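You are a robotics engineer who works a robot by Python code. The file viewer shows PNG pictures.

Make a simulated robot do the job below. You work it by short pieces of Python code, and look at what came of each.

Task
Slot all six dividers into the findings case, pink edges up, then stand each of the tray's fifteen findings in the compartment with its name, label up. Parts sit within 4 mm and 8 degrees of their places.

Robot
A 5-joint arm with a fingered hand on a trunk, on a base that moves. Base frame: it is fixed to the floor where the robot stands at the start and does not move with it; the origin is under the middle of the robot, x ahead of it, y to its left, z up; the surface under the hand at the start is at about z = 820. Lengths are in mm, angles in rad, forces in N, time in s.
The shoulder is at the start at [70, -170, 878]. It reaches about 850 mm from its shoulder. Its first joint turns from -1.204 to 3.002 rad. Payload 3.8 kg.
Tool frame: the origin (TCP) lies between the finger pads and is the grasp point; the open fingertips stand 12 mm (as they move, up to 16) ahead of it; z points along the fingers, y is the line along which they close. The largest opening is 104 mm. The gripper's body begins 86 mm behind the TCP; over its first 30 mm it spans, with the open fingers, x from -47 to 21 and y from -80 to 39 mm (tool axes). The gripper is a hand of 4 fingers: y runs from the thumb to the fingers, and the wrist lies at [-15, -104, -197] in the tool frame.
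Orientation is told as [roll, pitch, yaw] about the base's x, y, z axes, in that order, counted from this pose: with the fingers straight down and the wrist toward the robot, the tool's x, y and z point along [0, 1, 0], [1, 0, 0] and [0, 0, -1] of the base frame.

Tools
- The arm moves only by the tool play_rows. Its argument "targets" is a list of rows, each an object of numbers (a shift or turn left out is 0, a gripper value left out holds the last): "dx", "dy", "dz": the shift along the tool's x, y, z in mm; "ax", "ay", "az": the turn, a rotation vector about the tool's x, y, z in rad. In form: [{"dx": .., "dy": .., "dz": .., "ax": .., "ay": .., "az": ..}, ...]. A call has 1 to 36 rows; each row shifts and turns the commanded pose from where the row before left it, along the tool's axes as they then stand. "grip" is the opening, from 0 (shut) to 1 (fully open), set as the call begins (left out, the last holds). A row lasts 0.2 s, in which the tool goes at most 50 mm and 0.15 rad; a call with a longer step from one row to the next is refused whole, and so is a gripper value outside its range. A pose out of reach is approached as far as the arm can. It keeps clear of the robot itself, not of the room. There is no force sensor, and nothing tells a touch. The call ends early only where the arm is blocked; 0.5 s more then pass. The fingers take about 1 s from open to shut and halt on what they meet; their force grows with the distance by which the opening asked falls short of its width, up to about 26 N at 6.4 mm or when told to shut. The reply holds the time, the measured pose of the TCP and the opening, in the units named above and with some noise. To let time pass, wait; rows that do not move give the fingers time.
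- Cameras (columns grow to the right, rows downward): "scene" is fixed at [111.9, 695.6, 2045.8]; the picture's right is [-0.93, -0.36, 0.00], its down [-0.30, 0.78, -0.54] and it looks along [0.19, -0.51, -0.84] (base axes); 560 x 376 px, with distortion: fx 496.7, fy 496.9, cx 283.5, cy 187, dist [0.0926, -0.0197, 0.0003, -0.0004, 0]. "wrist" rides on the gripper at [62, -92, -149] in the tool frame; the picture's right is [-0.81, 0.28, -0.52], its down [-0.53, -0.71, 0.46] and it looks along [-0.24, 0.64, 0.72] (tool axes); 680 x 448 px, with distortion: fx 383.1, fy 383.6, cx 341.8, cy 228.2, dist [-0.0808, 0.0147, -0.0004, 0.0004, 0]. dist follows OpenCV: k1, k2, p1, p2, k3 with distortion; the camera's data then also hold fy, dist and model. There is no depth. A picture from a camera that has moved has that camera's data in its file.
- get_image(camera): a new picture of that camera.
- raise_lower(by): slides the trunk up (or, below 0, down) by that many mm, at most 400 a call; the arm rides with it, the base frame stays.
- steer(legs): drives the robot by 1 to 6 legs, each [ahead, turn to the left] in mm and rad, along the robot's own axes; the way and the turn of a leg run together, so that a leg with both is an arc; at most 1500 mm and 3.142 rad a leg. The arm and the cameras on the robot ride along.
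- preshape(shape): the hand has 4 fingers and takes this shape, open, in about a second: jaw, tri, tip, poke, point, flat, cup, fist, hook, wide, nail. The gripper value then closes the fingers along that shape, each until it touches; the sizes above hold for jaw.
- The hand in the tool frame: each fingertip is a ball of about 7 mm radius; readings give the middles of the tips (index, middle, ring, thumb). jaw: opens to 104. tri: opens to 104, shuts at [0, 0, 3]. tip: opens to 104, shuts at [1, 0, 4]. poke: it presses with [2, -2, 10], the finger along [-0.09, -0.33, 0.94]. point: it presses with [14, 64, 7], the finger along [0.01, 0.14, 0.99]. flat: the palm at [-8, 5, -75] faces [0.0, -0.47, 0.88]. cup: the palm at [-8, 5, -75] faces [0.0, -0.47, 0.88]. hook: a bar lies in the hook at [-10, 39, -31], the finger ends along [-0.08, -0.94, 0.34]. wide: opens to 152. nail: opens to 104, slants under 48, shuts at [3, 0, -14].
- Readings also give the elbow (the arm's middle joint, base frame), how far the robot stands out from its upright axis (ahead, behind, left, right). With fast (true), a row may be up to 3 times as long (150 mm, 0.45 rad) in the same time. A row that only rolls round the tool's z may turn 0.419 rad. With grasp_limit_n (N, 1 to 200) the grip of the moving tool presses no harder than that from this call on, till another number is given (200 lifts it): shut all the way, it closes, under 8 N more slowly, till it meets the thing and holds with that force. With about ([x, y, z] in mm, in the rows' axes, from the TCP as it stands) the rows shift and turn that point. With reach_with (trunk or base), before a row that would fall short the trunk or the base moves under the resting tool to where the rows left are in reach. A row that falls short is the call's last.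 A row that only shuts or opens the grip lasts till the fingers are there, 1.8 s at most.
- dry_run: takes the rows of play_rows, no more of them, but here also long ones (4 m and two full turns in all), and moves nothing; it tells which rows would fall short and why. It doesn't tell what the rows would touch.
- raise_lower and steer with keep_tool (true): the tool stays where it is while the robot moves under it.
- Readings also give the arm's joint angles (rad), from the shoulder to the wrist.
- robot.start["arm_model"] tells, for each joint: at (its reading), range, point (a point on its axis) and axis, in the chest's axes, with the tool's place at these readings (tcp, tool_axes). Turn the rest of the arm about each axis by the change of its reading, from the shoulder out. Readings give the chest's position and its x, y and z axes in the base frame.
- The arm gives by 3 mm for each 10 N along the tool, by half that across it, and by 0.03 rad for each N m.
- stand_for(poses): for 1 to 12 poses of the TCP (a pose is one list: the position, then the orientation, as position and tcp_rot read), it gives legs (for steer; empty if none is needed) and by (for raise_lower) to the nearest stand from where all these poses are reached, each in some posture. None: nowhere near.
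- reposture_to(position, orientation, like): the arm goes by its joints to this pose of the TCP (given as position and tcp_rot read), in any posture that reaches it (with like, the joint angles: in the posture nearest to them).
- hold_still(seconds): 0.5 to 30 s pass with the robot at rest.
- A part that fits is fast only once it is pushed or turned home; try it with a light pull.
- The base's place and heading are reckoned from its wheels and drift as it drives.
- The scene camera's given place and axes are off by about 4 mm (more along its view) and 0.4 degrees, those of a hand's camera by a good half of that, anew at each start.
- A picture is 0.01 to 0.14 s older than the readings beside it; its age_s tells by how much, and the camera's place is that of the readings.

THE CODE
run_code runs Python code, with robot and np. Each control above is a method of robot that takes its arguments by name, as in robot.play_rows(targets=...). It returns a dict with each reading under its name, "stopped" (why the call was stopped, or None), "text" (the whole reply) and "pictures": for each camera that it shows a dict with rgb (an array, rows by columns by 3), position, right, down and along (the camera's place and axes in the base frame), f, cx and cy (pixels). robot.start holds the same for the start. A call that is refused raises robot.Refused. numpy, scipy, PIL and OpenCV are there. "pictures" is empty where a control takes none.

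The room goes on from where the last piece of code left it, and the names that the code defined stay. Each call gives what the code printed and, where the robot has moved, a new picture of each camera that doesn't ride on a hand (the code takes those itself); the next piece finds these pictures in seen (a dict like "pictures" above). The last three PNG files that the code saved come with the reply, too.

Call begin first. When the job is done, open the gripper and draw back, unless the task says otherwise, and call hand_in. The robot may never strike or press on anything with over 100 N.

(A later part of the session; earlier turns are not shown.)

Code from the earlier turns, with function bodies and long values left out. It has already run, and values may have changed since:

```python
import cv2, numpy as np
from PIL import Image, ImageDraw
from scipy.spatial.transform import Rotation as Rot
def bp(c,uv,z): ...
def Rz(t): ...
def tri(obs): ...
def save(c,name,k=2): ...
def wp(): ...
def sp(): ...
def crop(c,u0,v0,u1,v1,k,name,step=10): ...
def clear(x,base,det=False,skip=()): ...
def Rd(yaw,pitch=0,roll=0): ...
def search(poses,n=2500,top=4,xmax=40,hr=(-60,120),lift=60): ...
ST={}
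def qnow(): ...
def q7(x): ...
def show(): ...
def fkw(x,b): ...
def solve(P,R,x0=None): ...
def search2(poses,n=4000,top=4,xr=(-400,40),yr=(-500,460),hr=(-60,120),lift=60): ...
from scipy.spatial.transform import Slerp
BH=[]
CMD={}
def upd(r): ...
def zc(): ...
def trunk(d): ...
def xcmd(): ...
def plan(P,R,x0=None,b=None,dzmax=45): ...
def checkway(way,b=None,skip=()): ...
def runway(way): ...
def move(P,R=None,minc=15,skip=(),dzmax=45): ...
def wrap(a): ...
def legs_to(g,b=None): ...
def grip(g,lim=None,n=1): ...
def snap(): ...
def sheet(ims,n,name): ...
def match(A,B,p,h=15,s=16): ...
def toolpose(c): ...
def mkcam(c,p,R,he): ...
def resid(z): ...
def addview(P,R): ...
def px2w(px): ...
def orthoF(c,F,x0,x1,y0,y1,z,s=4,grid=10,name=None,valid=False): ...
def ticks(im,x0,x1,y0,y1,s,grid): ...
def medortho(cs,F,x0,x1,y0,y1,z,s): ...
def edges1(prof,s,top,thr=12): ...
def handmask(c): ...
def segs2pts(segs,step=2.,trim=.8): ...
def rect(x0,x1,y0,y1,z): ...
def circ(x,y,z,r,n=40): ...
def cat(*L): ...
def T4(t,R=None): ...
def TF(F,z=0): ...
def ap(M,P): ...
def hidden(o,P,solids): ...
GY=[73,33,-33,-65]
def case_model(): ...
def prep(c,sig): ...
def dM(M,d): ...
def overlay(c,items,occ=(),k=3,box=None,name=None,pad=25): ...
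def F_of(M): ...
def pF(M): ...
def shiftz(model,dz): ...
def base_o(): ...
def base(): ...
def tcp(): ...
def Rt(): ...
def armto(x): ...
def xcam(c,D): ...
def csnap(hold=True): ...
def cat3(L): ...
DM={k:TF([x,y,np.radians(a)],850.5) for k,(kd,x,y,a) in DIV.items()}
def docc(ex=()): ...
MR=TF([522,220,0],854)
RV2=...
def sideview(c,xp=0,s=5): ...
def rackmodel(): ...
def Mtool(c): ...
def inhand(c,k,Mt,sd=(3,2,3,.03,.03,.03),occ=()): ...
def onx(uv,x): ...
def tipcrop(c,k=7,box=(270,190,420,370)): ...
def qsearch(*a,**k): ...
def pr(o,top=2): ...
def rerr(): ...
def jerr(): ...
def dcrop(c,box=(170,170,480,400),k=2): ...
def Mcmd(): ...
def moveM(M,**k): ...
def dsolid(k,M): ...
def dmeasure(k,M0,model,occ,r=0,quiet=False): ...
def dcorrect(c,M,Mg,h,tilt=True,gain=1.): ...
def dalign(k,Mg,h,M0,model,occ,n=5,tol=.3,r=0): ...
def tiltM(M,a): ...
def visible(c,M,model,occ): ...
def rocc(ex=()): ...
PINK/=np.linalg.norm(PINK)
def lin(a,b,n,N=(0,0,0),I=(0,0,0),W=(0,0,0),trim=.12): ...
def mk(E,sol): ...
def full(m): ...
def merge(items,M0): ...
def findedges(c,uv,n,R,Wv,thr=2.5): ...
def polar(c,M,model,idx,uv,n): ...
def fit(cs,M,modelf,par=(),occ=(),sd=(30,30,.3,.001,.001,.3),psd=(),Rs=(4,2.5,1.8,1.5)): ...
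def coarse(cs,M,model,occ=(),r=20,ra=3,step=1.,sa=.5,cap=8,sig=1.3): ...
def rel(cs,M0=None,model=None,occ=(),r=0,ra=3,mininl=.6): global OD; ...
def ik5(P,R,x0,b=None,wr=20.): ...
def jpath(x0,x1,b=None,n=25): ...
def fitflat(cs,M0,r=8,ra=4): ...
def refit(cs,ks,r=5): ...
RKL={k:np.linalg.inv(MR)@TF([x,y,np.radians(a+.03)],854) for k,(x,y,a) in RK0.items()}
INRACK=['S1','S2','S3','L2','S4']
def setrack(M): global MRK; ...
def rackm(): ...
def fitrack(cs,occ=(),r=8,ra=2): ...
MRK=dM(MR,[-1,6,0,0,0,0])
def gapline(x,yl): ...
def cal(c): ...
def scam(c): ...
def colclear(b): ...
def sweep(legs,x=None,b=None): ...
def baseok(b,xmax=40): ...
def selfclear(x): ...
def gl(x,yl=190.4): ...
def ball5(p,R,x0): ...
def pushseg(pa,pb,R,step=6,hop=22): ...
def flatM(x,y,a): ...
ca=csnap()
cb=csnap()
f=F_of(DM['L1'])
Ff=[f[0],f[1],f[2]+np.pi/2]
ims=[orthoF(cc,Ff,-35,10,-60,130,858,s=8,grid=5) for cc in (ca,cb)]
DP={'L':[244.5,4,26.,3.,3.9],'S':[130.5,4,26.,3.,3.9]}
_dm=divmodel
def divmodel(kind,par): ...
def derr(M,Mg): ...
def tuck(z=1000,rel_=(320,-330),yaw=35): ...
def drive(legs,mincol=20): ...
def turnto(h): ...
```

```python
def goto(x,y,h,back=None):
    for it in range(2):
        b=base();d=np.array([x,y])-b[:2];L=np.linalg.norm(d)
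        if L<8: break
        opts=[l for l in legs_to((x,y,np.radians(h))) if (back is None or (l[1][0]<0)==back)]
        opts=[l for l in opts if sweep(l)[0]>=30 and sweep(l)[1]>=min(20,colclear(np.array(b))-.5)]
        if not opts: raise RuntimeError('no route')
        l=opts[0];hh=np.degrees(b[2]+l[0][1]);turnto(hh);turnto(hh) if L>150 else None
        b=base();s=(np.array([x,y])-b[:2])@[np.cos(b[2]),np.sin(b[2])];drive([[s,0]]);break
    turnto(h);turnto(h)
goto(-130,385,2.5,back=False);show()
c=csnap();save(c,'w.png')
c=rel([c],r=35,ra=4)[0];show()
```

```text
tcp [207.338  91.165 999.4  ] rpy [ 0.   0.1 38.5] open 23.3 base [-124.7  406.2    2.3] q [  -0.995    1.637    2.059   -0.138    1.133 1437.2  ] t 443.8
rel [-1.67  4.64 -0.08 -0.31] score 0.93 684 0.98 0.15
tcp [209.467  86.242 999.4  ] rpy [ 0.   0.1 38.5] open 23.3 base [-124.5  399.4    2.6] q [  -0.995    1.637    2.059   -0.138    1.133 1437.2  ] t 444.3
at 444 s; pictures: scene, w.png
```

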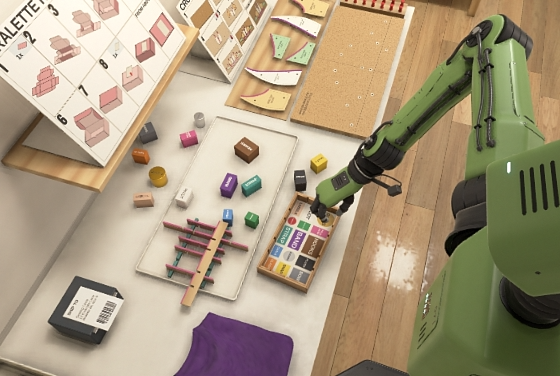

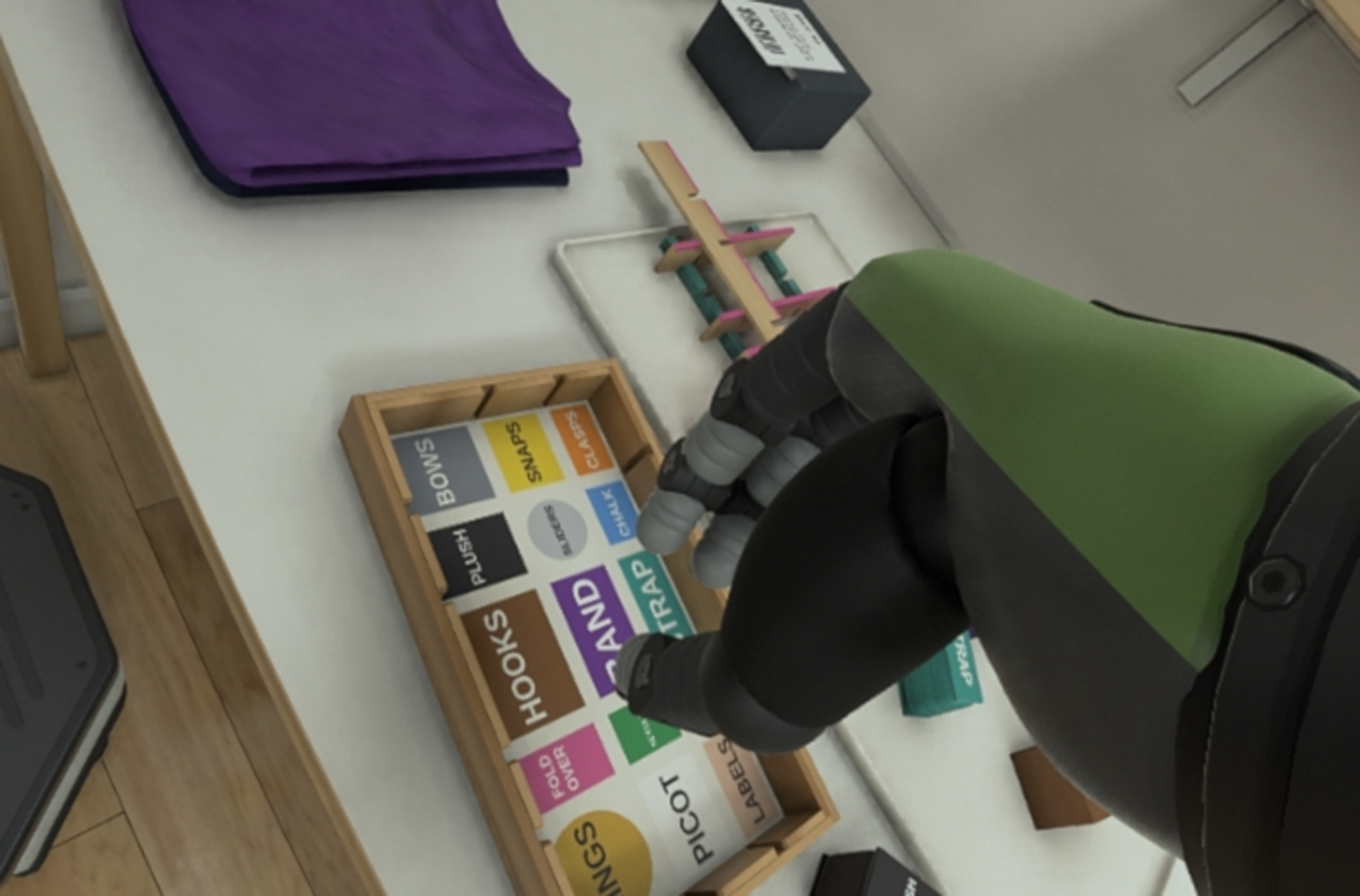

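```python
b=base();b2=(b[0]+165*np.cos(b[2]),b[1]+165*np.sin(b[2]),b[2]);hd=np.degrees(b[2])
for z in (1330,1360,1390):
    for P,pi in [((490,272.5,950),0),((500,273,930),35),((514,273.5,895),61),((514,273.5,858),61),((490,272.5,858),61),((470,272,900),40)]:
        x,e,er=ik5(P,Rd(hd,pi),[.3,0,1.2,-1.6,0,z],b2);print(z,P,pi,x.round(2),round(e,1),er.round(1),{k:round(v) for k,v in clear(x,b2,True).items() if v<70},round(selfclear(x)))
xp,e,er=ik5((490,272.5,1010),Rd(hd,0),[.3,0,1.2,-1.6,0,CMD['zc']],b2);print(xp,e,er)
c_,sc,Ps=jpath(xcmd(),xp);print(c_,sc,Ps[::3].round())
```

```text
1330 (490, 272.5, 950) 0 [   0.      0.      2.25   -1.61    0.   1330.  ] 0.0 [0. 0. 0.] {'table': 63} 2
1330 (500, 273, 930) 35 [   0.39    0.      1.75   -2.     -0.   1330.  ] 22.5 [ 0.   5.8 -0. ] {} 16
1330 (514, 273.5, 895) 61 [   0.67    0.      1.     -2.     -0.   1330.  ] 21.7 [ 0.   5.6 -0. ] {'shelf': 18, 'poster': 55} 51
1330 (514, 273.5, 858) 61 [   0.68    0.      0.85   -1.95   -0.   1330.  ] 0.0 [ 0. -0. -0.] {'shelf': 55} 52
1330 (490, 272.5, 858) 61 [   0.58    0.      1.04   -2.     -0.   1330.  ] 8.3 [ 0.   2.1 -0. ] {'shelf': 61} 39
1330 (470, 272, 900) 40 [   0.32   -0.      1.73   -2.      0.   1330.  ] 21.9 [-0.   5.6  0. ] {} 9
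1360 (490, 272.5, 950) 0 [  -0.05    0.      2.19   -1.49    0.   1360.  ] 0.0 [0. 0. 0.] {} 2
1360 (500, 273, 930) 35 [   0.35    0.      1.69   -2.     -0.   1360.  ] 0.6 [ 0.   0.2 -0. ] {} 12
1360 (514, 273.5, 895) 61 [   0.68    0.      0.89   -1.98   -0.   1360.  ] 0.0 [ 0. -0. -0.] {'shelf': 19, 'poster': 56} 51
1360 (514, 273.5, 858) 61 [   0.71    0.      0.68   -1.82   -0.   1360.  ] 0.0 [ 0. -0. -0.] {'shelf': 55} 56
1360 (490, 272.5, 858) 61 [   0.59    0.      0.9    -1.92   -0.   1360.  ] 0.0 [ 0. -0. -0.] {'shelf': 62} 41
1360 (470, 272, 900) 40 [   0.29   -0.      1.65   -1.99    0.   1360.  ] 0.0 [-0.  0.  0.] {} 6
1390 (490, 272.5, 950) 0 [  -0.08    0.      2.11   -1.38    0.   1390.  ] 0.0 [0. 0. 0.] {} 2
1390 (500, 273, 930) 35 [   0.32    0.      1.62   -1.9     0.   1390.  ] 0.0 [ 0.  0. -0.] {} 9
1390 (514, 273.5, 895) 61 [   0.7     0.      0.73   -1.85   -0.   1390.  ] 0.0 [ 0. -0. -0.] {'shelf': 19, 'poster': 56} 54
1390 (514, 273.5, 858) 61 [   0.81    0.      0.37   -1.61   -0.   1390.  ] 0.0 [ 0. -0. -0.] {'shelf': 52} 67
1390 (490, 272.5, 858) 61 [   0.63    0.      0.73   -1.78   -0.   1390.  ] 0.0 [ 0. -0. -0.] {'shelf': 62} 45
1390 (470, 272, 900) 40 [   0.27   -0.      1.57   -1.9     0.   1390.  ] 0.0 [-0. -0.  0.] {} 5
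[  -0.068    0.001    2.148   -1.435    0.001 1435.532] 0.00040670597520134024 [0.024 0.    0.016]
223.48472697281585 1.6392198044547683 [[ 210.   84. 1000.]
 [ 238.   60. 1002.]
 [ 256.   44. 1001.]
 [ 267.   40.  997.]
 [ 276.   52.  989.]
 [ 285.   82.  981.]
 [ 297.  129.  979.]
 [ 311.  191.  987.]
 [ 325.  265. 1010.]]
at 444 s; pictures: none, as the robot has not moved
```

```python
armto(xp);show()
drive([[165,0]]);show()
def go5(P,R,minc=12):
    x,e,er=ik5(P,R,xcmd());c_,sc,Ps=jpath(xcmd(),x)
    if e>.5 or c_<minc or Ps[:,2].min()<min(P[2],CMD['P'][2])-4: raise RuntimeError('go5 e %.1f clear %.0f zmin %.0f'%(e,c_,Ps[:,2].min()))
    armto(x);return er
trunk(1368-CMD['zc']);print(go5((470,270,930),Rd(hd,0)));show()
c=csnap();save(c,'w.png')
M=fitrack([c],[dsolid('L1',DM['L1'])],r=12,ra=2)
```

```text
tcp [ 325.066  265.673 1009.2  ] rpy [0.1 0.1 3.4] open 23.3 base [-124.3  399.7    2.6] q [  -0.066    0.003    2.149   -1.436    0.007 1435.5  ] t 448.3
tcp [ 492.082  274.846 1012.   ] rpy [ 0.2 -0.1  3.6] open 23.3 base [ 40.8 409.    2.8] q [  -0.066    0.003    2.149   -1.438    0.007 1435.3  ] t 449.9
[0.389 0.004 0.253]
tcp [470.587 270.274 930.8  ] rpy [-0.5 -0.1  3.6] open 23.2 base [ 43.5 409.    2.8] q [  -0.155    0.016    2.189   -1.386    0.01  1368.   ] t 452.2
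rack [521.85 226.61 853.74   0.58] 0.77 0.62 386
at 453 s; pictures: scene, w.png
```

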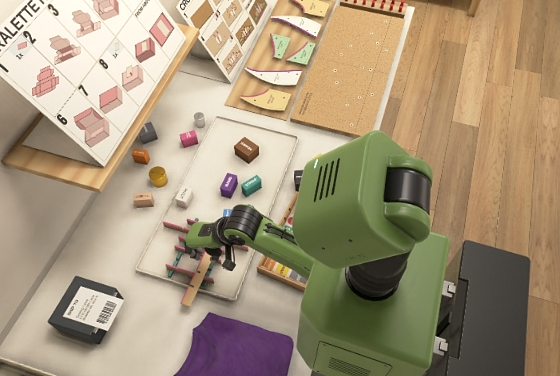

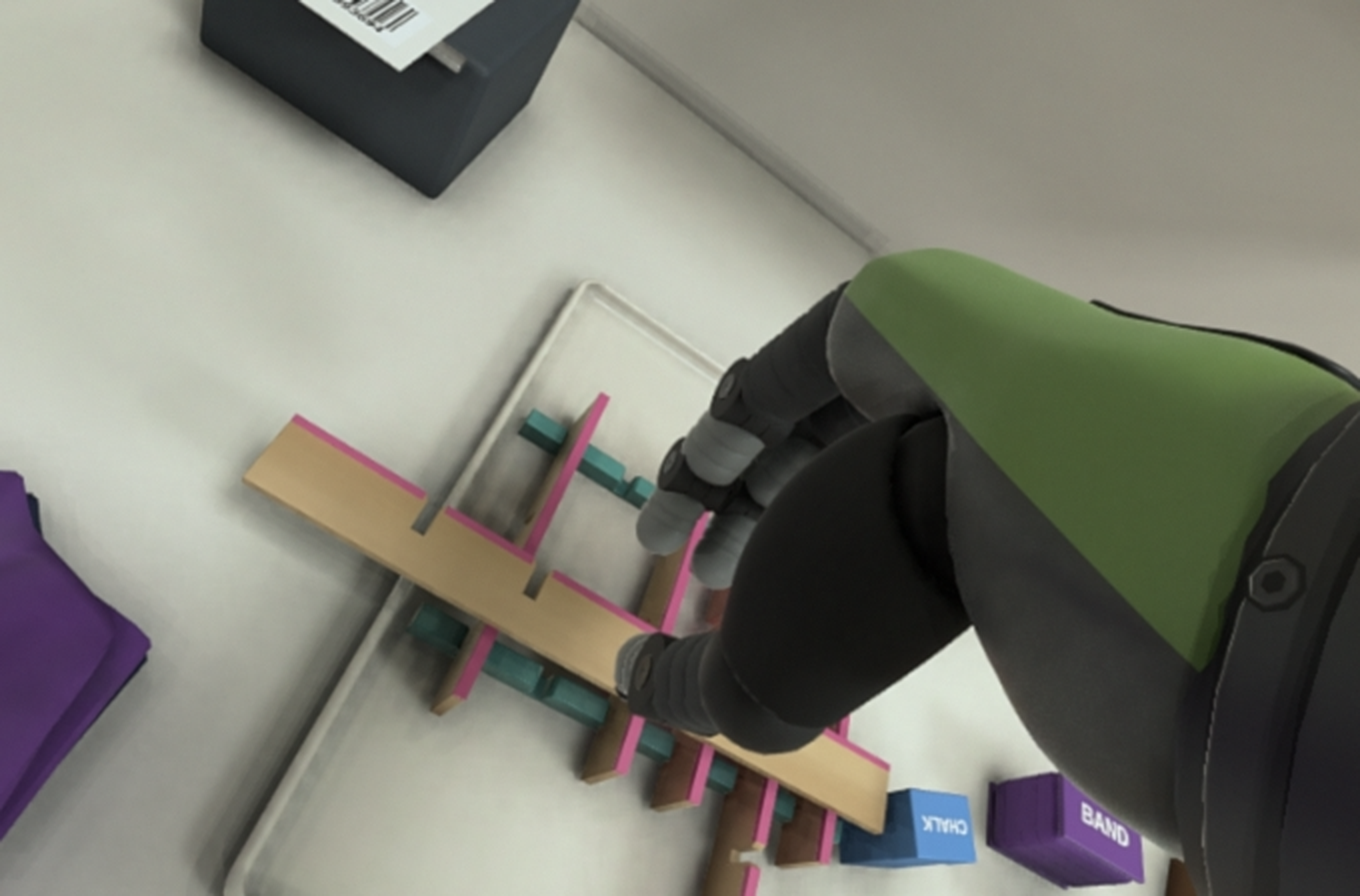

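```python
setrack(TF(F_of(M),854));DM['L1']=fitflat([c],DM['L1'],r=3,ra=1)
grip(.11);hd=np.degrees(base()[2])
print(go5((495,272,925),Rd(hd,30)));print(go5((508,273,905),Rd(hd,48)));print(go5((514,273.5,892),Rd(hd,60)));show()
c=csnap();print(ST['opening'],ST['fingertips'])
def LM(): return merge([(DM[k],divmodel(k[0],DP[k[0]])) for k in INRACK+['L1']],MRK)
c=rel([c],MRK,LM(),r=5,ra=1,mininl=.4)[0]
overlay(c,[(MRK,LM())],k=2,box=(0,0,680,448),name='c1.png');crop(sp(),150,190,270,310,8,'c2.png');
```

```text
flat [501.2  255.51 856.74 -87.6 ] 0.86 0.79 196
Traceback (most recent call last):
  File "code67", line 4, in <module>
    print(go5((495,272,925),Rd(hd,30)));print(go5((508,273,905),Rd(hd,48)));print(go5((514,273.5,892),Rd(hd,60)));show()
          ~~~^^^^^^^^^^^^^^^^^^^^^^^^^
  File "code66", line 6, in go5
    if e>.5 or c_<minc or Ps[:,2].min()<min(P[2],CMD['P'][2])-4: raise RuntimeError('go5 e %.1f clear %.0f zmin %.0f'%(e,c_,Ps[:,2].min()))
                                                                 ^^^^^^^^^^^^^^^^^^^^^^^^^^^^^^^^^^^^^^^^^^^^^^^^^^^^^^^^^^^^^^^^^^^^^^^^^^
RuntimeError: go5 e 0.0 clear 95 zmin 913
at 454 s; pictures: scene
```

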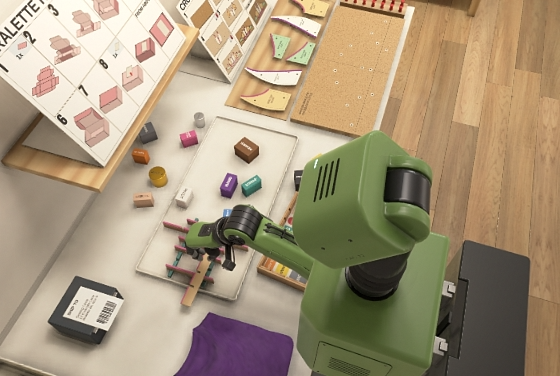

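```python
def go5(P,R,minc=12,step=25,astep=.15,wr=20.):
    P=np.array(P,float);P0,R0=CMD['P'].copy(),CMD['R'].copy();sl=Slerp([0,1],Rot.from_matrix([R0,R]))
    n=int(max(1,np.ceil(np.linalg.norm(P-P0)/step),np.ceil(Rot.from_matrix(R@R0.T).magnitude()/astep)));X=[xcmd()]
    for t in np.linspace(0,1,n+1)[1:]:
        x,e,er=ik5(P0+(P-P0)*t,sl(t).as_matrix(),X[-1],wr=wr);c_,sc,Ps=jpath(X[-1],x,n=5)
        if e>.5 or c_<minc or Ps[:,2].min()<min(P[2],P0[2])-3: raise RuntimeError('go5 e %.1f clear %.0f zmin %.0f'%(e,c_,Ps[:,2].min()))
        X.append(x)
    for x in X[1:]: armto(x)
    return er.round(2)
def LM(): return merge([(DM[k],divmodel(k[0],DP[k[0]])) for k in INRACK+['L1']],MRK)
print(go5((495,272,915),Rd(hd,30)));print(go5((508,273,900),Rd(hd,48)));print(go5((514,273.5,892),Rd(hd,60)));show()
c=csnap();print(ST['opening'],ST['fingertips'])
c=rel([c],MRK,LM(),r=5,ra=1,mininl=.4)[0]
overlay(c,[(MRK,LM())],k=2,box=(0,0,680,448),name='c1.png');crop(sp(),150,190,270,310,8,'c2.png');
```

```text
[ 0.42 -0.    0.02]
[ 0.26 -0.   -0.06]
[ 0.14 -0.   -0.06]
tcp [512.766 273.834 891.7  ] rpy [-0.2 59.9  3.7] open 9.9 base [ 44.4 409.    2.8] q [   0.646    0.005    0.911   -1.957   -0.005 1368.   ] t 462.9
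9.9 [[9.0, 12.5, 4.7], [-9.5, 12.9, 3.1], [-24.7, -6.6, -54.6], [0.4, -13.9, 3.4]]
rel [-0.78  0.14 -0.61  0.03] score 0.70 576 0.75 0.23
at 463 s; pictures: scene, c1.png, c2.png
```

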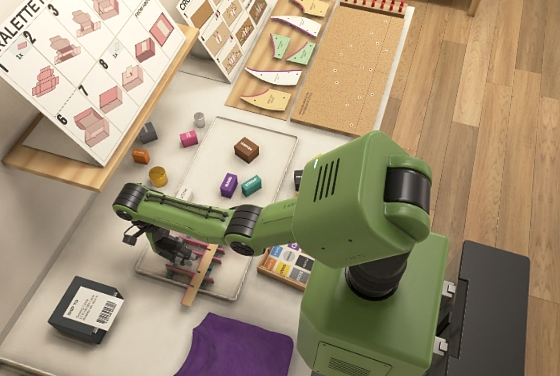

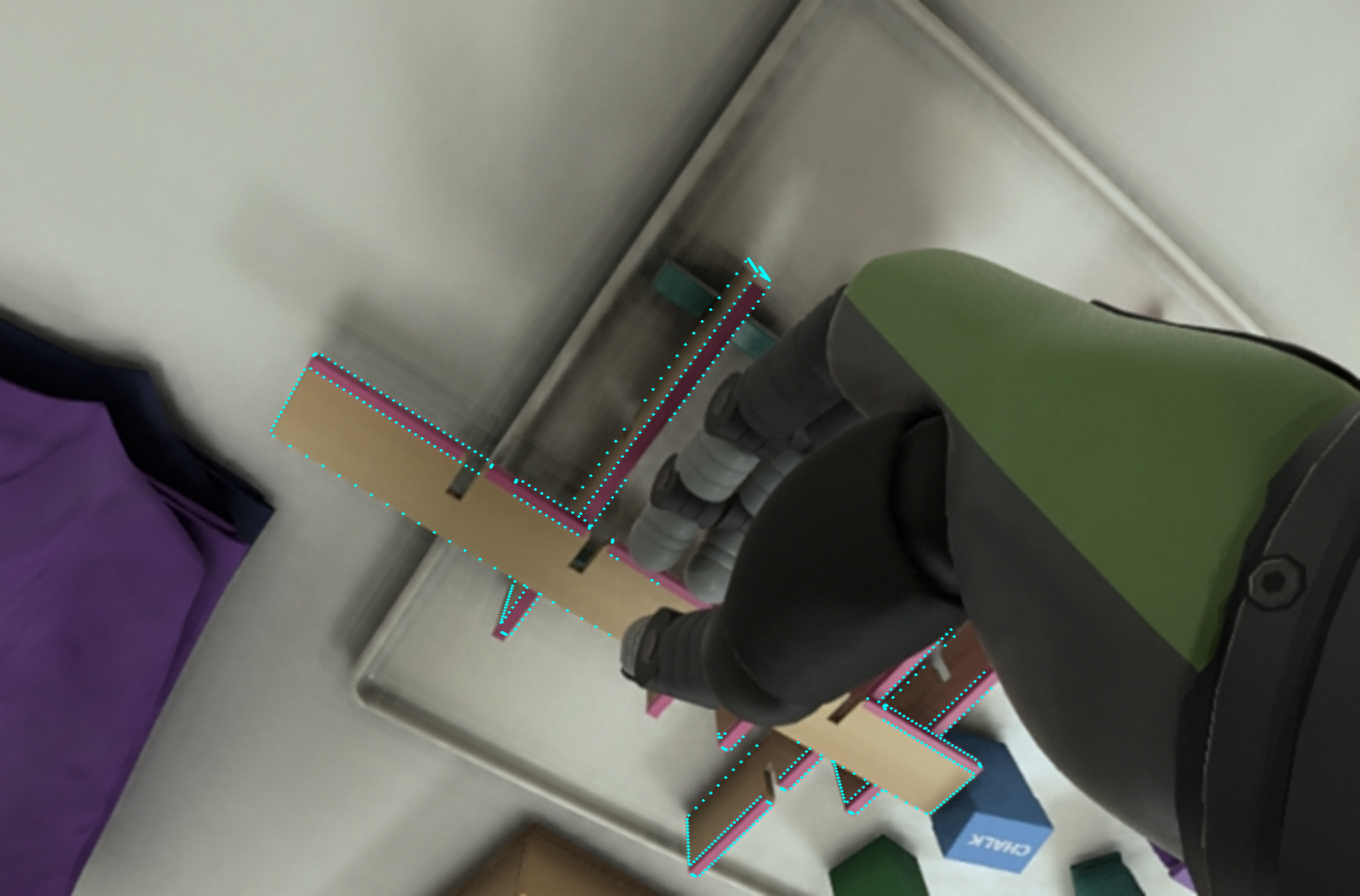

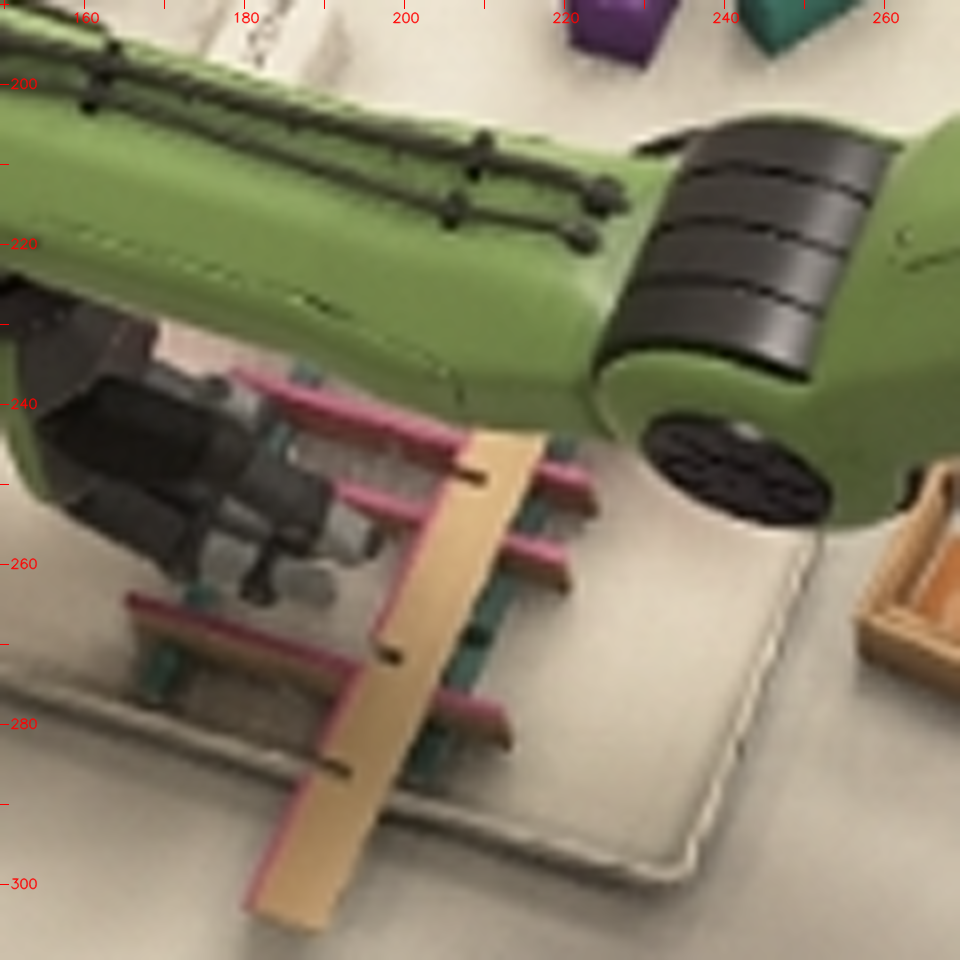

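```python
def tipsin(c,M): return ap(np.linalg.inv(M)@Mtool(c),c['tips']).round(1)
print('tips in S1 frame',tipsin(c,TF([*F_of(DM['S1'])[:2],np.radians(3.5)],854)),'L1',pF(DM['L1']))
p=ap(TF([*F_of(DM['S1'])[:2],F_of(MRK)[2]+np.radians(3.03)],854),[-10.5,-20.3,0])[0];print(p)
print(go5((p[0],p[1],888),Rd(hd,60)));trunk(-3)
def descend(total,step,thr=.2,quiet=False):
    e0=rerr();done=0
    while done<total-.01:
        s=min(step,total-done);trunk(-s);done+=s;e=rerr()-e0;dz=tcp()[2]-CMD['P'][2]
        if not quiet: print('  z %.1f dz %.1f'%(CMD['P'][2],dz),e.round(2))
        if np.linalg.norm(e)>thr or dz>2: print('contact?');return False
    return True
descend(24,3)
c=csnap();c=rel([c],MRK,LM(),r=3,ra=1,mininl=.4)[0];print('tips rel L1',tipsin(c,DM['L1']),'S1',tipsin(c,TF([*F_of(DM['S1'])[:2],np.radians(3.5)],854)))
overlay(c,[(MRK,LM())],k=2,box=(0,0,680,448),name='c1.png');crop(sp(),150,190,270,310,8,'c2.png');
```

```text
tips in S1 frame [[ -1.3 -11.9  24.7]
 [  0.  -30.4  25.3]
 [ 40.1 -45.8  71. ]
 [-13.5 -20.2  48.3]] L1 [501.2  255.51 856.74 -87.6 ]
[508.104 273.696 854.   ]
[ 0.11 -0.   -0.05]
  z 882.0 dz -0.4 [-0.   -0.   -0.11]
  z 879.0 dz 1.3 [-0.03 -0.   -0.06]
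  z 876.0 dz -0.1 [-0.03 -0.   -0.06]
  z 873.0 dz -1.3 [-0.03 -0.   -0.06]
  z 870.0 dz 0.2 [-0.05 -0.06 -0.02]
  z 867.0 dz -0.6 [-0.05 -0.06  0.04]
  z 864.0 dz -0.4 [-0.08 -0.23 -0.02]
contact?
rel [1.02 0.74 0.05 0.01] score 0.72 624 0.65 0.33
tips rel L1 [[-25.7   6.3   9.3]
 [ -7.2   5.7  11.1]
 [  7.7 -42.2  51.6]
 [-17.1 -17.3  -2.7]] S1 [[ -8.6 -12.6  -3.6]
 [ -7.3 -31.1  -3. ]
 [ 32.9 -46.7  45.1]
 [-20.9 -20.9  20. ]]
at 470 s; pictures: scene, c1.png, c2.png
```

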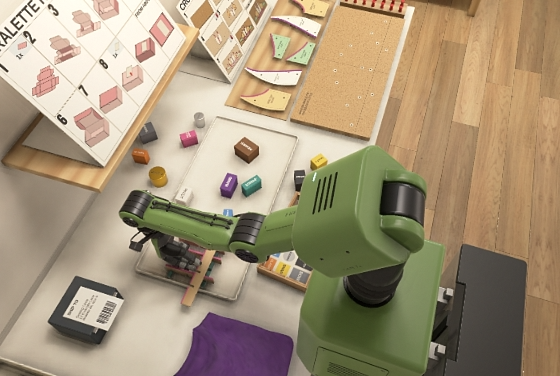

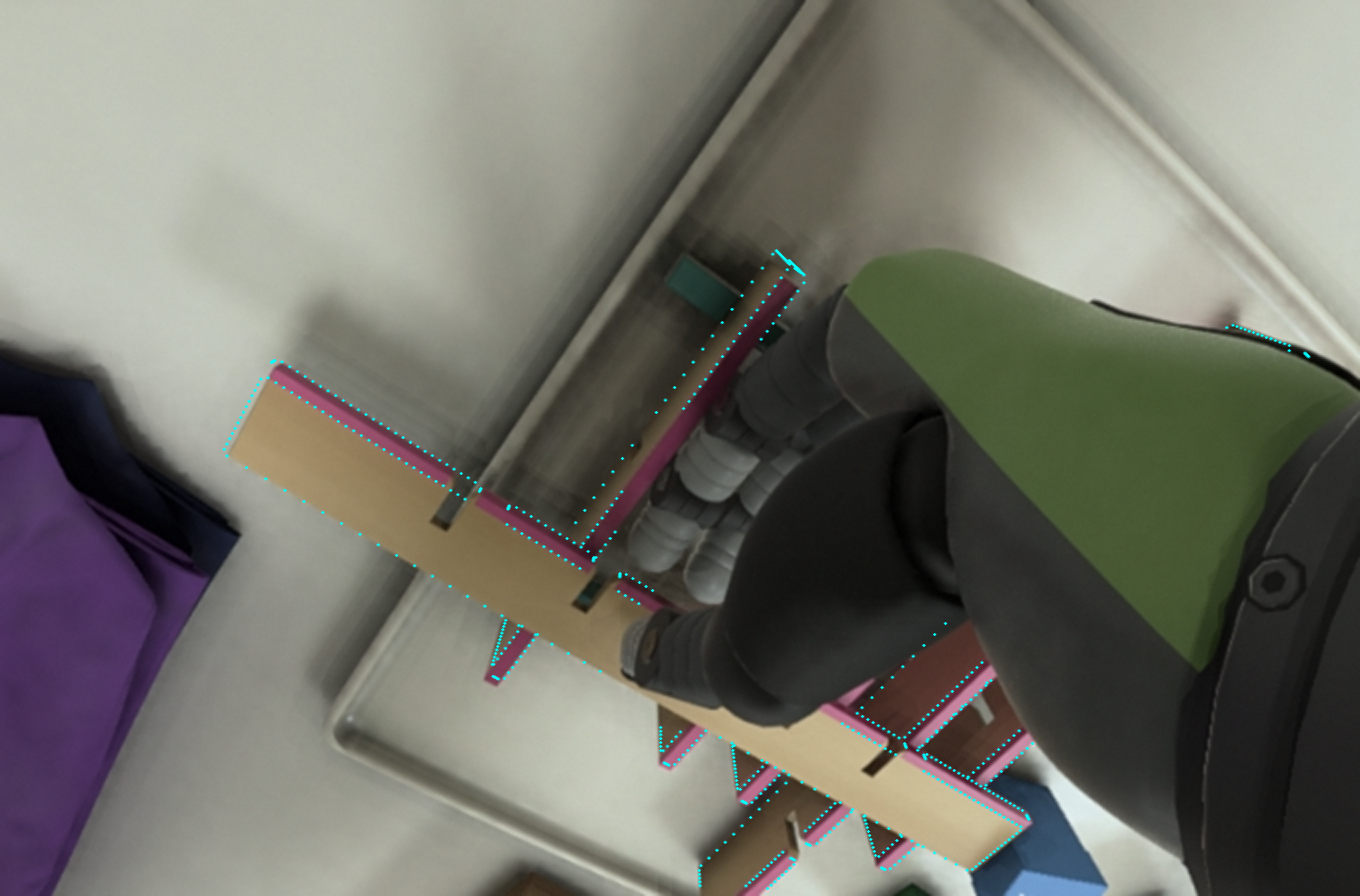

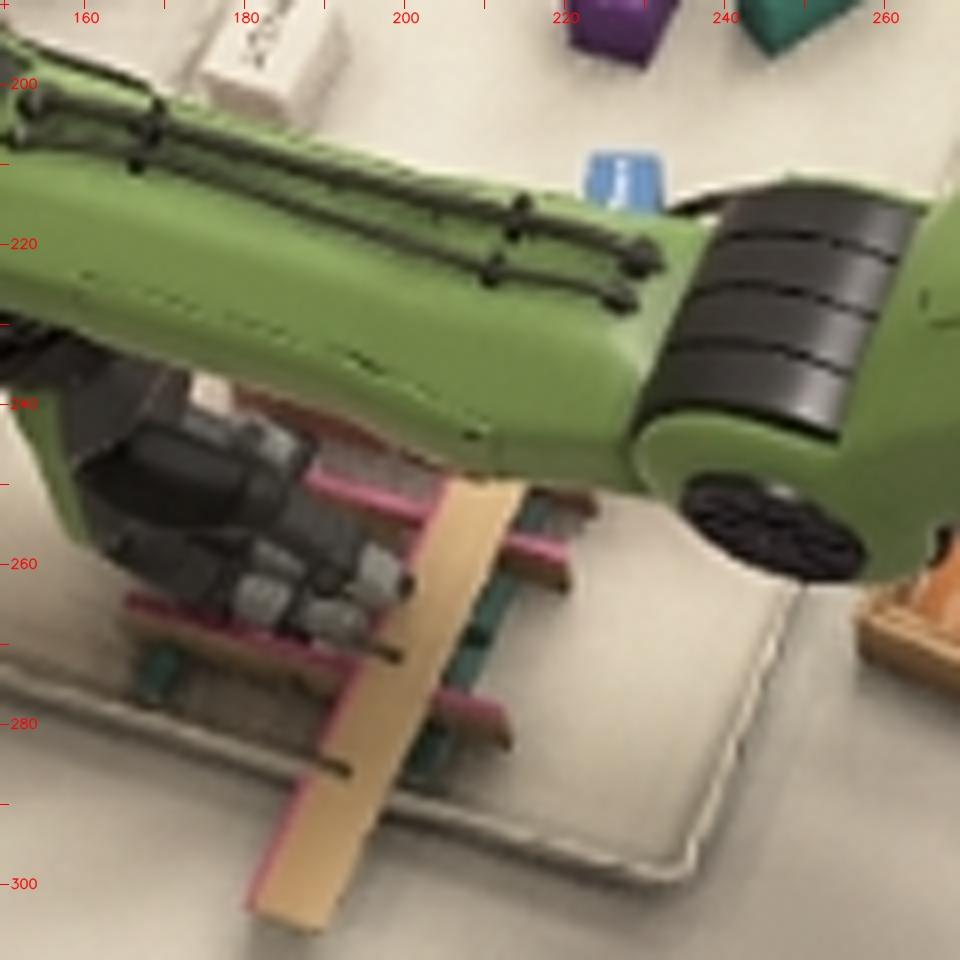

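```python
ca=c;trunk(8);cb=csnap();print(rerr(),jerr())
for cc in (ca,cb):
    for k in ('L1','S1','L2','S4'):
        m=divmodel(k[0],DP[k[0]]);M,s=coarse([cc],DM[k],m,docc([k]),r=4,ra=0,step=.5)
        M,_,inf=fit([cc],M,m,occ=docc([k]),sd=(3,3,1.5,.05,.005,.02),Rs=(3,2,1.5));print(k,pF(M)-pF(DM[k]),np.degrees(Rot.from_matrix(M[:3,:3]@DM[k][:3,:3].T).as_rotvec()).round(1),inf['inl'],inf['n'])
def bright(im,g=.55): return (255*(im/255.)**g).astype(np.uint8)
sheet([bright(crop(cc,270,100,450,320,4,None)) for cc in (ca,cb)],2,'c.png')
```

```text
[-0.087 -0.073  0.151] [-0.001  0.001  0.012 -0.009  0.001]
L1 [-0.42 -0.7  -0.78  0.27] [-0.4  0.1  0.3] 0.81 256
S1 [-2.93 -0.36 -0.53 -0.37] [-1.4 -0.  -0.4] 0.72 127
L2 [ 0.35 -0.33 -0.11 -0.13] [ 0.9 -0.  -0.1] 0.9 125
S4 [-0.89 -0.46 -0.46 -0.38] [-1.6  0.  -0.4] 0.97 59
L1 [-0.69 -1.35 -0.88  0.42] [-0.2  0.1  0.4] 0.82 239
S1 [-3.23 -0.63 -0.37 -0.28] [ 0.1  0.  -0.3] 0.71 133
L2 [ 0.36 -0.63 -0.3  -0.2 ] [ 0.6 -0.1 -0.2] 0.91 130
S4 [-0.48 -0.22 -0.29 -0.28] [ 0.3 -0.  -0.3] 0.97 58
at 471 s; pictures: scene, c.png
```

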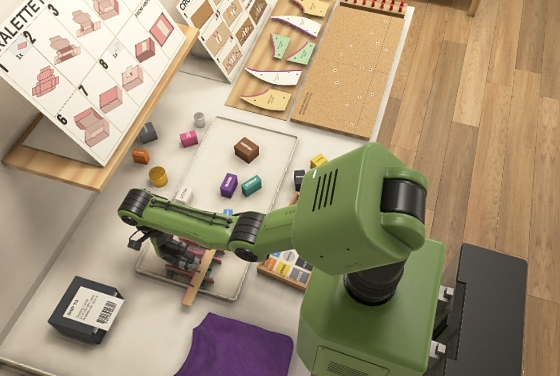

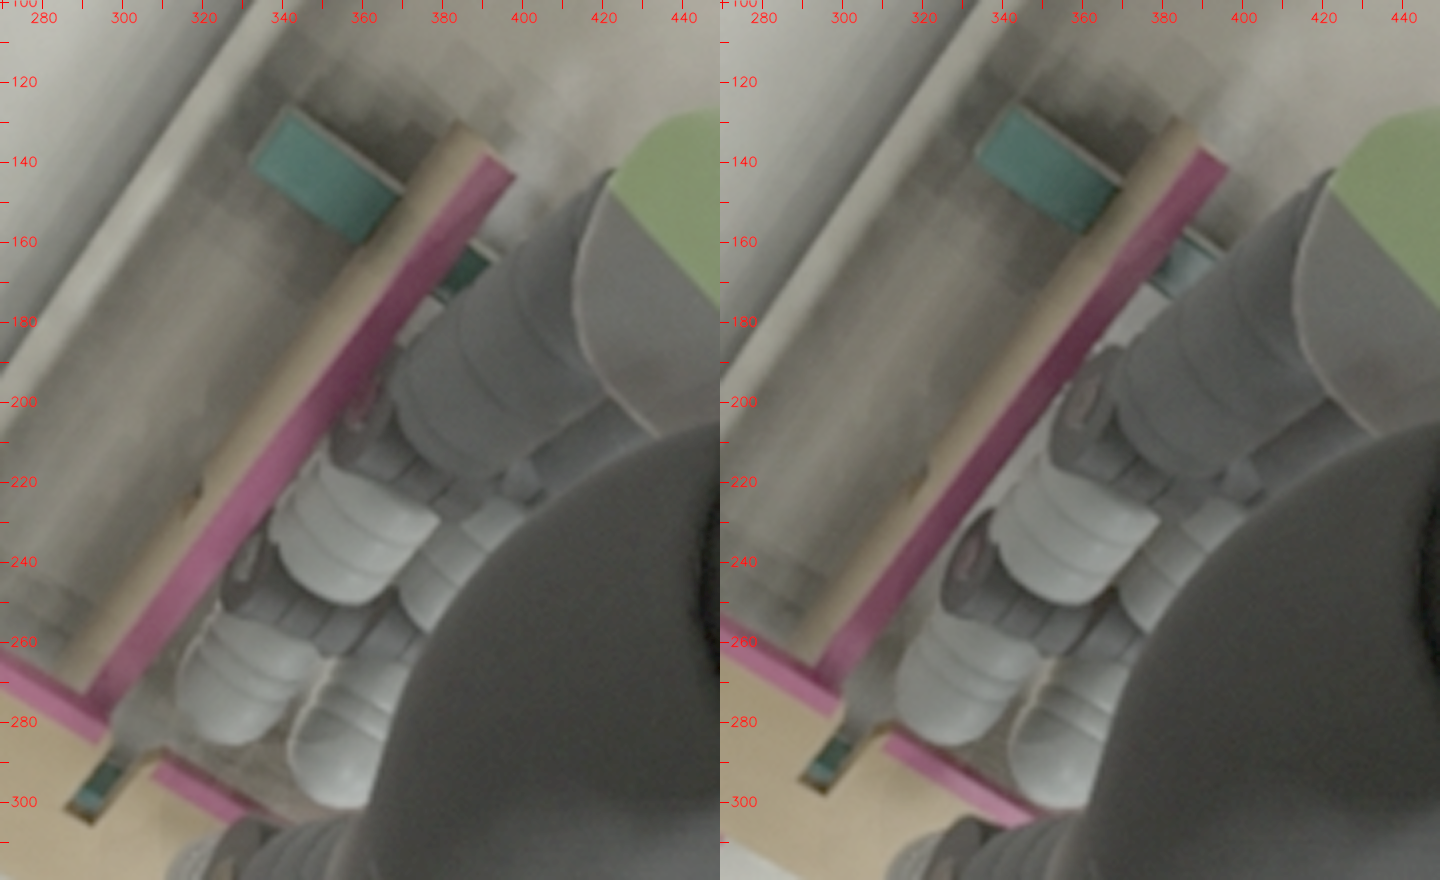

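```python
DM['L1']=dM(DM['L1'],[-.6,-1,-.8,0,0,np.radians(.3)]);RKL['S1']=dM(RKL['S1'],[-3,0,0,0,0,0]);DM['S1']=MRK@RKL['S1']
P=CMD['P']+Rz(np.radians(3.3))@[-3.5,0.3,0];print(go5(P,Rd(hd,60)));grip(.28,n=3)
descend(5,2.5)
c=csnap();c=rel([c],MRK,LM(),r=2,ra=.5,mininl=.4)[0];print(ST['opening'],'tips rel L1',tipsin(c,DM['L1']),CMD['P'])
Image.fromarray(bright(crop(c,200,100,450,400,4,None))).save('c.png')
```

```text
[ 0.1  -0.   -0.05]
  z 869.5 dz 0.0 [ 0.06  0.   -0.1 ]
  z 867.0 dz -0.6 [ 0.09 -0.05 -0.15]
rel [-0.69  0.63  0.37  0.11] score 0.72 570 0.73 0.29
27.0 tips rel L1 [[-27.7  10.8  11.6]
 [ -9.   10.3  11.9]
 [  6.6 -42.9  49.5]
 [-18.3 -27.6  -8.2]] [504.442 272.629 867.   ]
at 475 s; pictures: scene, c.png
```

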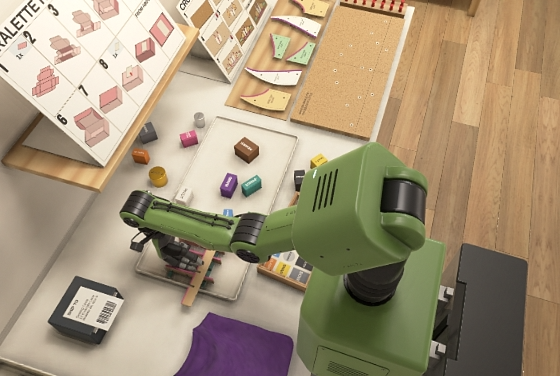

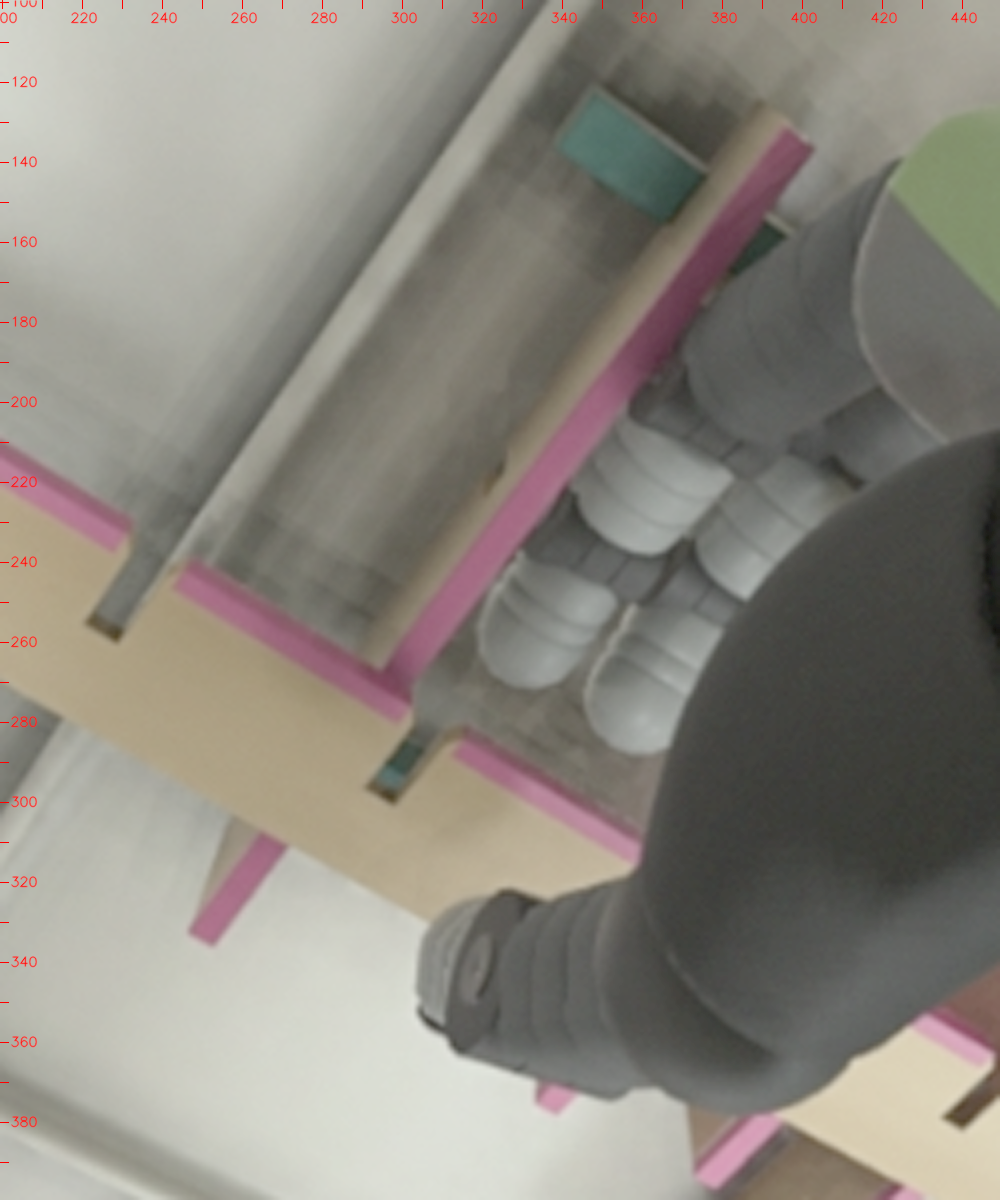

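```python
u=Rz(np.radians(3.3))@[-1,0,0];P0=CMD['P'].copy();ims=[]
for s in (4,8,12,16,20):
    go5(P0+u*s+[0,-.03*s,-.5],Rd(hd,60));c=csnap()
    M,_,inf=fit([c],DM['L1'],divmodel('L',DP['L']),sd=(2,2,1,.02,.005,.02),Rs=(3,2,1.5))
    print(s,rerr().round(2),pF(M)-pF(DM['L1']),inf['inl'],tipsin(c,M)[[0,1,3]].tolist())
    if s in(12,20): ims.append(bright(crop(c,200,130,450,400,3,None)))
sheet(ims,2,'c.png')
```

```text
4 [-0.06 -0.19 -0.04] [ 0.43 -0.52  0.98  0.19] 0.8 [[-27.6, 10.6, 8.0], [-9.0, 10.8, 8.0], [-18.1, -27.8, -12.0]]
8 [-0.05 -0.12 -0.04] [ 0.26 -1.    0.7   0.14] 0.8 [[-27.7, 11.0, 4.1], [-9.1, 11.2, 4.1], [-18.3, -27.4, -15.8]]
Traceback (most recent call last):
  File "code72", line 4, in <module>
    go5(P0+u*s+[0,-.03*s,-.5],Rd(hd,60));c=csnap()
    ~~~^^^^^^^^^^^^^^^^^^^^^^^^^^^^^^^^^
  File "code68", line 7, in go5
    if e>.5 or c_<minc or Ps[:,2].min()<min(P[2],P0[2])-3: raise RuntimeError('go5 e %.1f clear %.0f zmin %.0f'%(e,c_,Ps[:,2].min()))
                                                           ^^^^^^^^^^^^^^^^^^^^^^^^^^^^^^^^^^^^^^^^^^^^^^^^^^^^^^^^^^^^^^^^^^^^^^^^^^
RuntimeError: go5 e 2.8 clear 51 zmin 865
at 477 s; pictures: scene
```

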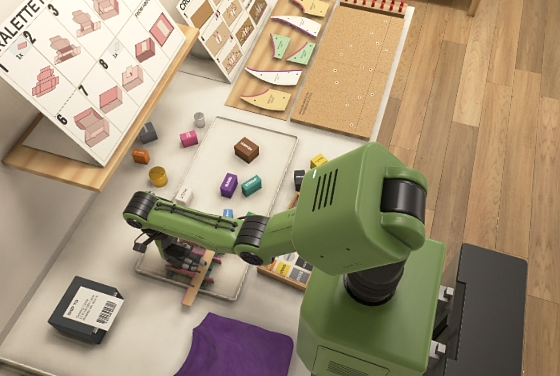

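```python
ims=[]
for s,pi in ((12,58.7),(16,57.6),(21,56.3)):
    go5(P0+u*s+[0,-.03*s,-.5-(60-pi)*.2],Rd(hd,pi));c=csnap()
    M,_,inf=fit([c],DM['L1'],divmodel('L',DP['L']),sd=(2,2,1,.02,.005,.02),Rs=(3,2,1.5))
    print(s,rerr().round(2),pF(M)-pF(DM['L1']),inf['inl'],tipsin(c,M)[[0,1,3]].tolist(),CMD['q'])
    if s in(12,21): ims.append(bright(crop(c,200,130,450,400,3,None)))
sheet(ims,2,'c.png')
```

```text
Traceback (most recent call last):
  File "code73", line 4, in <module>
    go5(P0+u*s+[0,-.03*s,-.5-(60-pi)*.2],Rd(hd,pi));c=csnap()
    ~~~^^^^^^^^^^^^^^^^^^^^^^^^^^^^^^^^^^^^^^^^^^^^
  File "code68", line 7, in go5
    if e>.5 or c_<minc or Ps[:,2].min()<min(P[2],P0[2])-3: raise RuntimeError('go5 e %.1f clear %.0f zmin %.0f'%(e,c_,Ps[:,2].min()))
                                                           ^^^^^^^^^^^^^^^^^^^^^^^^^^^^^^^^^^^^^^^^^^^^^^^^^^^^^^^^^^^^^^^^^^^^^^^^^^
RuntimeError: go5 e 2.3 clear 51 zmin 865
at 477 s; pictures: none, as the robot has not moved
```

```python
print(CMD['q'],CMD['zc'])
def maxpitch(P):
    for pi in np.arange(60,40,-.5):
        x,e,er=ik5(P+[0,0,-(60-pi)*.2],Rd(hd,pi),xcmd())
        if e<.05 and x[3]>-1.99: return pi,x
for s in (12,16,21): print(s,maxpitch(P0+u*s+[0,-.03*s,-.5]))
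for dz in (10,20,30):
    x0=xcmd();x0[5]+=dz;print(dz,ik5(P0+u*21,Rd(hd,60),x0))
```

```text
[ 0.573  0.005  1.024 -1.997 -0.006] 1347.0
12 (np.float64(53.5), array([   0.476,    0.005,    1.225,   -1.99 ,   -0.006, 1347.   ]))
16 (np.float64(51.5), array([   0.44 ,    0.005,    1.295,   -1.987,   -0.006, 1347.   ]))
21 (np.float64(50.0), array([   0.407,    0.006,    1.354,   -1.988,   -0.006, 1347.   ]))
10 (array([   0.526,    0.004,    1.072,   -1.997,   -0.006, 1357.   ]), np.float64(0.33010644439540054), array([ 0.097,  0.084, -0.045]))
20 (array([   0.529,    0.004,    1.03 ,   -1.961,   -0.006, 1367.   ]), np.float64(0.0006757707420840031), array([ 0.094, -0.001, -0.044]))
30 (array([   0.535,    0.004,    0.985,   -1.922,   -0.006, 1377.   ]), np.float64(0.0006410921774873017), array([ 0.092, -0.001, -0.042]))
at 477 s; pictures: none, as the robot has not moved
```

```python
go5(P0,Rd(hd,60));trunk(10);go5(P0+[0,0,2],Rd(hd,60),step=5);trunk(10);go5(P0,Rd(hd,60),step=4)
ims=[]
for s in (5,10,15,20):
    go5(P0+u*s+[0,-.03*s,-.5],Rd(hd,60));c=csnap()
    M,_,inf=fit([c],DM['L1'],divmodel('L',DP['L']),sd=(2,2,1,.02,.005,.02),Rs=(3,2,1.5))
    print(s,rerr().round(2),pF(M)-pF(DM['L1']),inf['inl'],tipsin(c,M)[[0,1,3]].tolist(),CMD['q'])
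    if s in(10,20): ims.append(bright(crop(c,200,130,450,400,3,None)))
sheet(ims,2,'c.png')
```

```text
5 [ 0.   -0.07 -0.2 ] [ 0.35 -0.16  0.77  0.16] 0.8 [[-27.6, 11.4, 6.5], [-9.0, 11.6, 6.5], [-18.1, -27.0, -13.4]] [ 0.595  0.005  0.914 -1.911 -0.006]
10 [-0.04 -0.13 -0.11] [ 0.56 -0.77  0.09  0.18] 0.8 [[-27.4, 10.2, 1.9], [-8.8, 10.5, 1.9], [-17.9, -28.1, -18.1]] [ 0.574  0.005  0.952 -1.927 -0.006]
15 [-0.02 -0.19 -0.11] [ 0.31 -0.38  0.74  0.18] 0.81 [[-27.3, 10.7, -2.9], [-8.7, 10.9, -3.0], [-17.8, -27.7, -22.9]] [ 0.553  0.005  0.988 -1.942 -0.006]
20 [ 0.02 -0.07 -0.17] [ 0.08 -0.8   0.64  0.19] 0.77 [[-27.2, 10.7, -8.4], [-8.6, 11.0, -8.5], [-17.6, -27.6, -28.4]] [ 0.533  0.006  1.022 -1.956 -0.007]
at 489 s; pictures: scene, c.png
```

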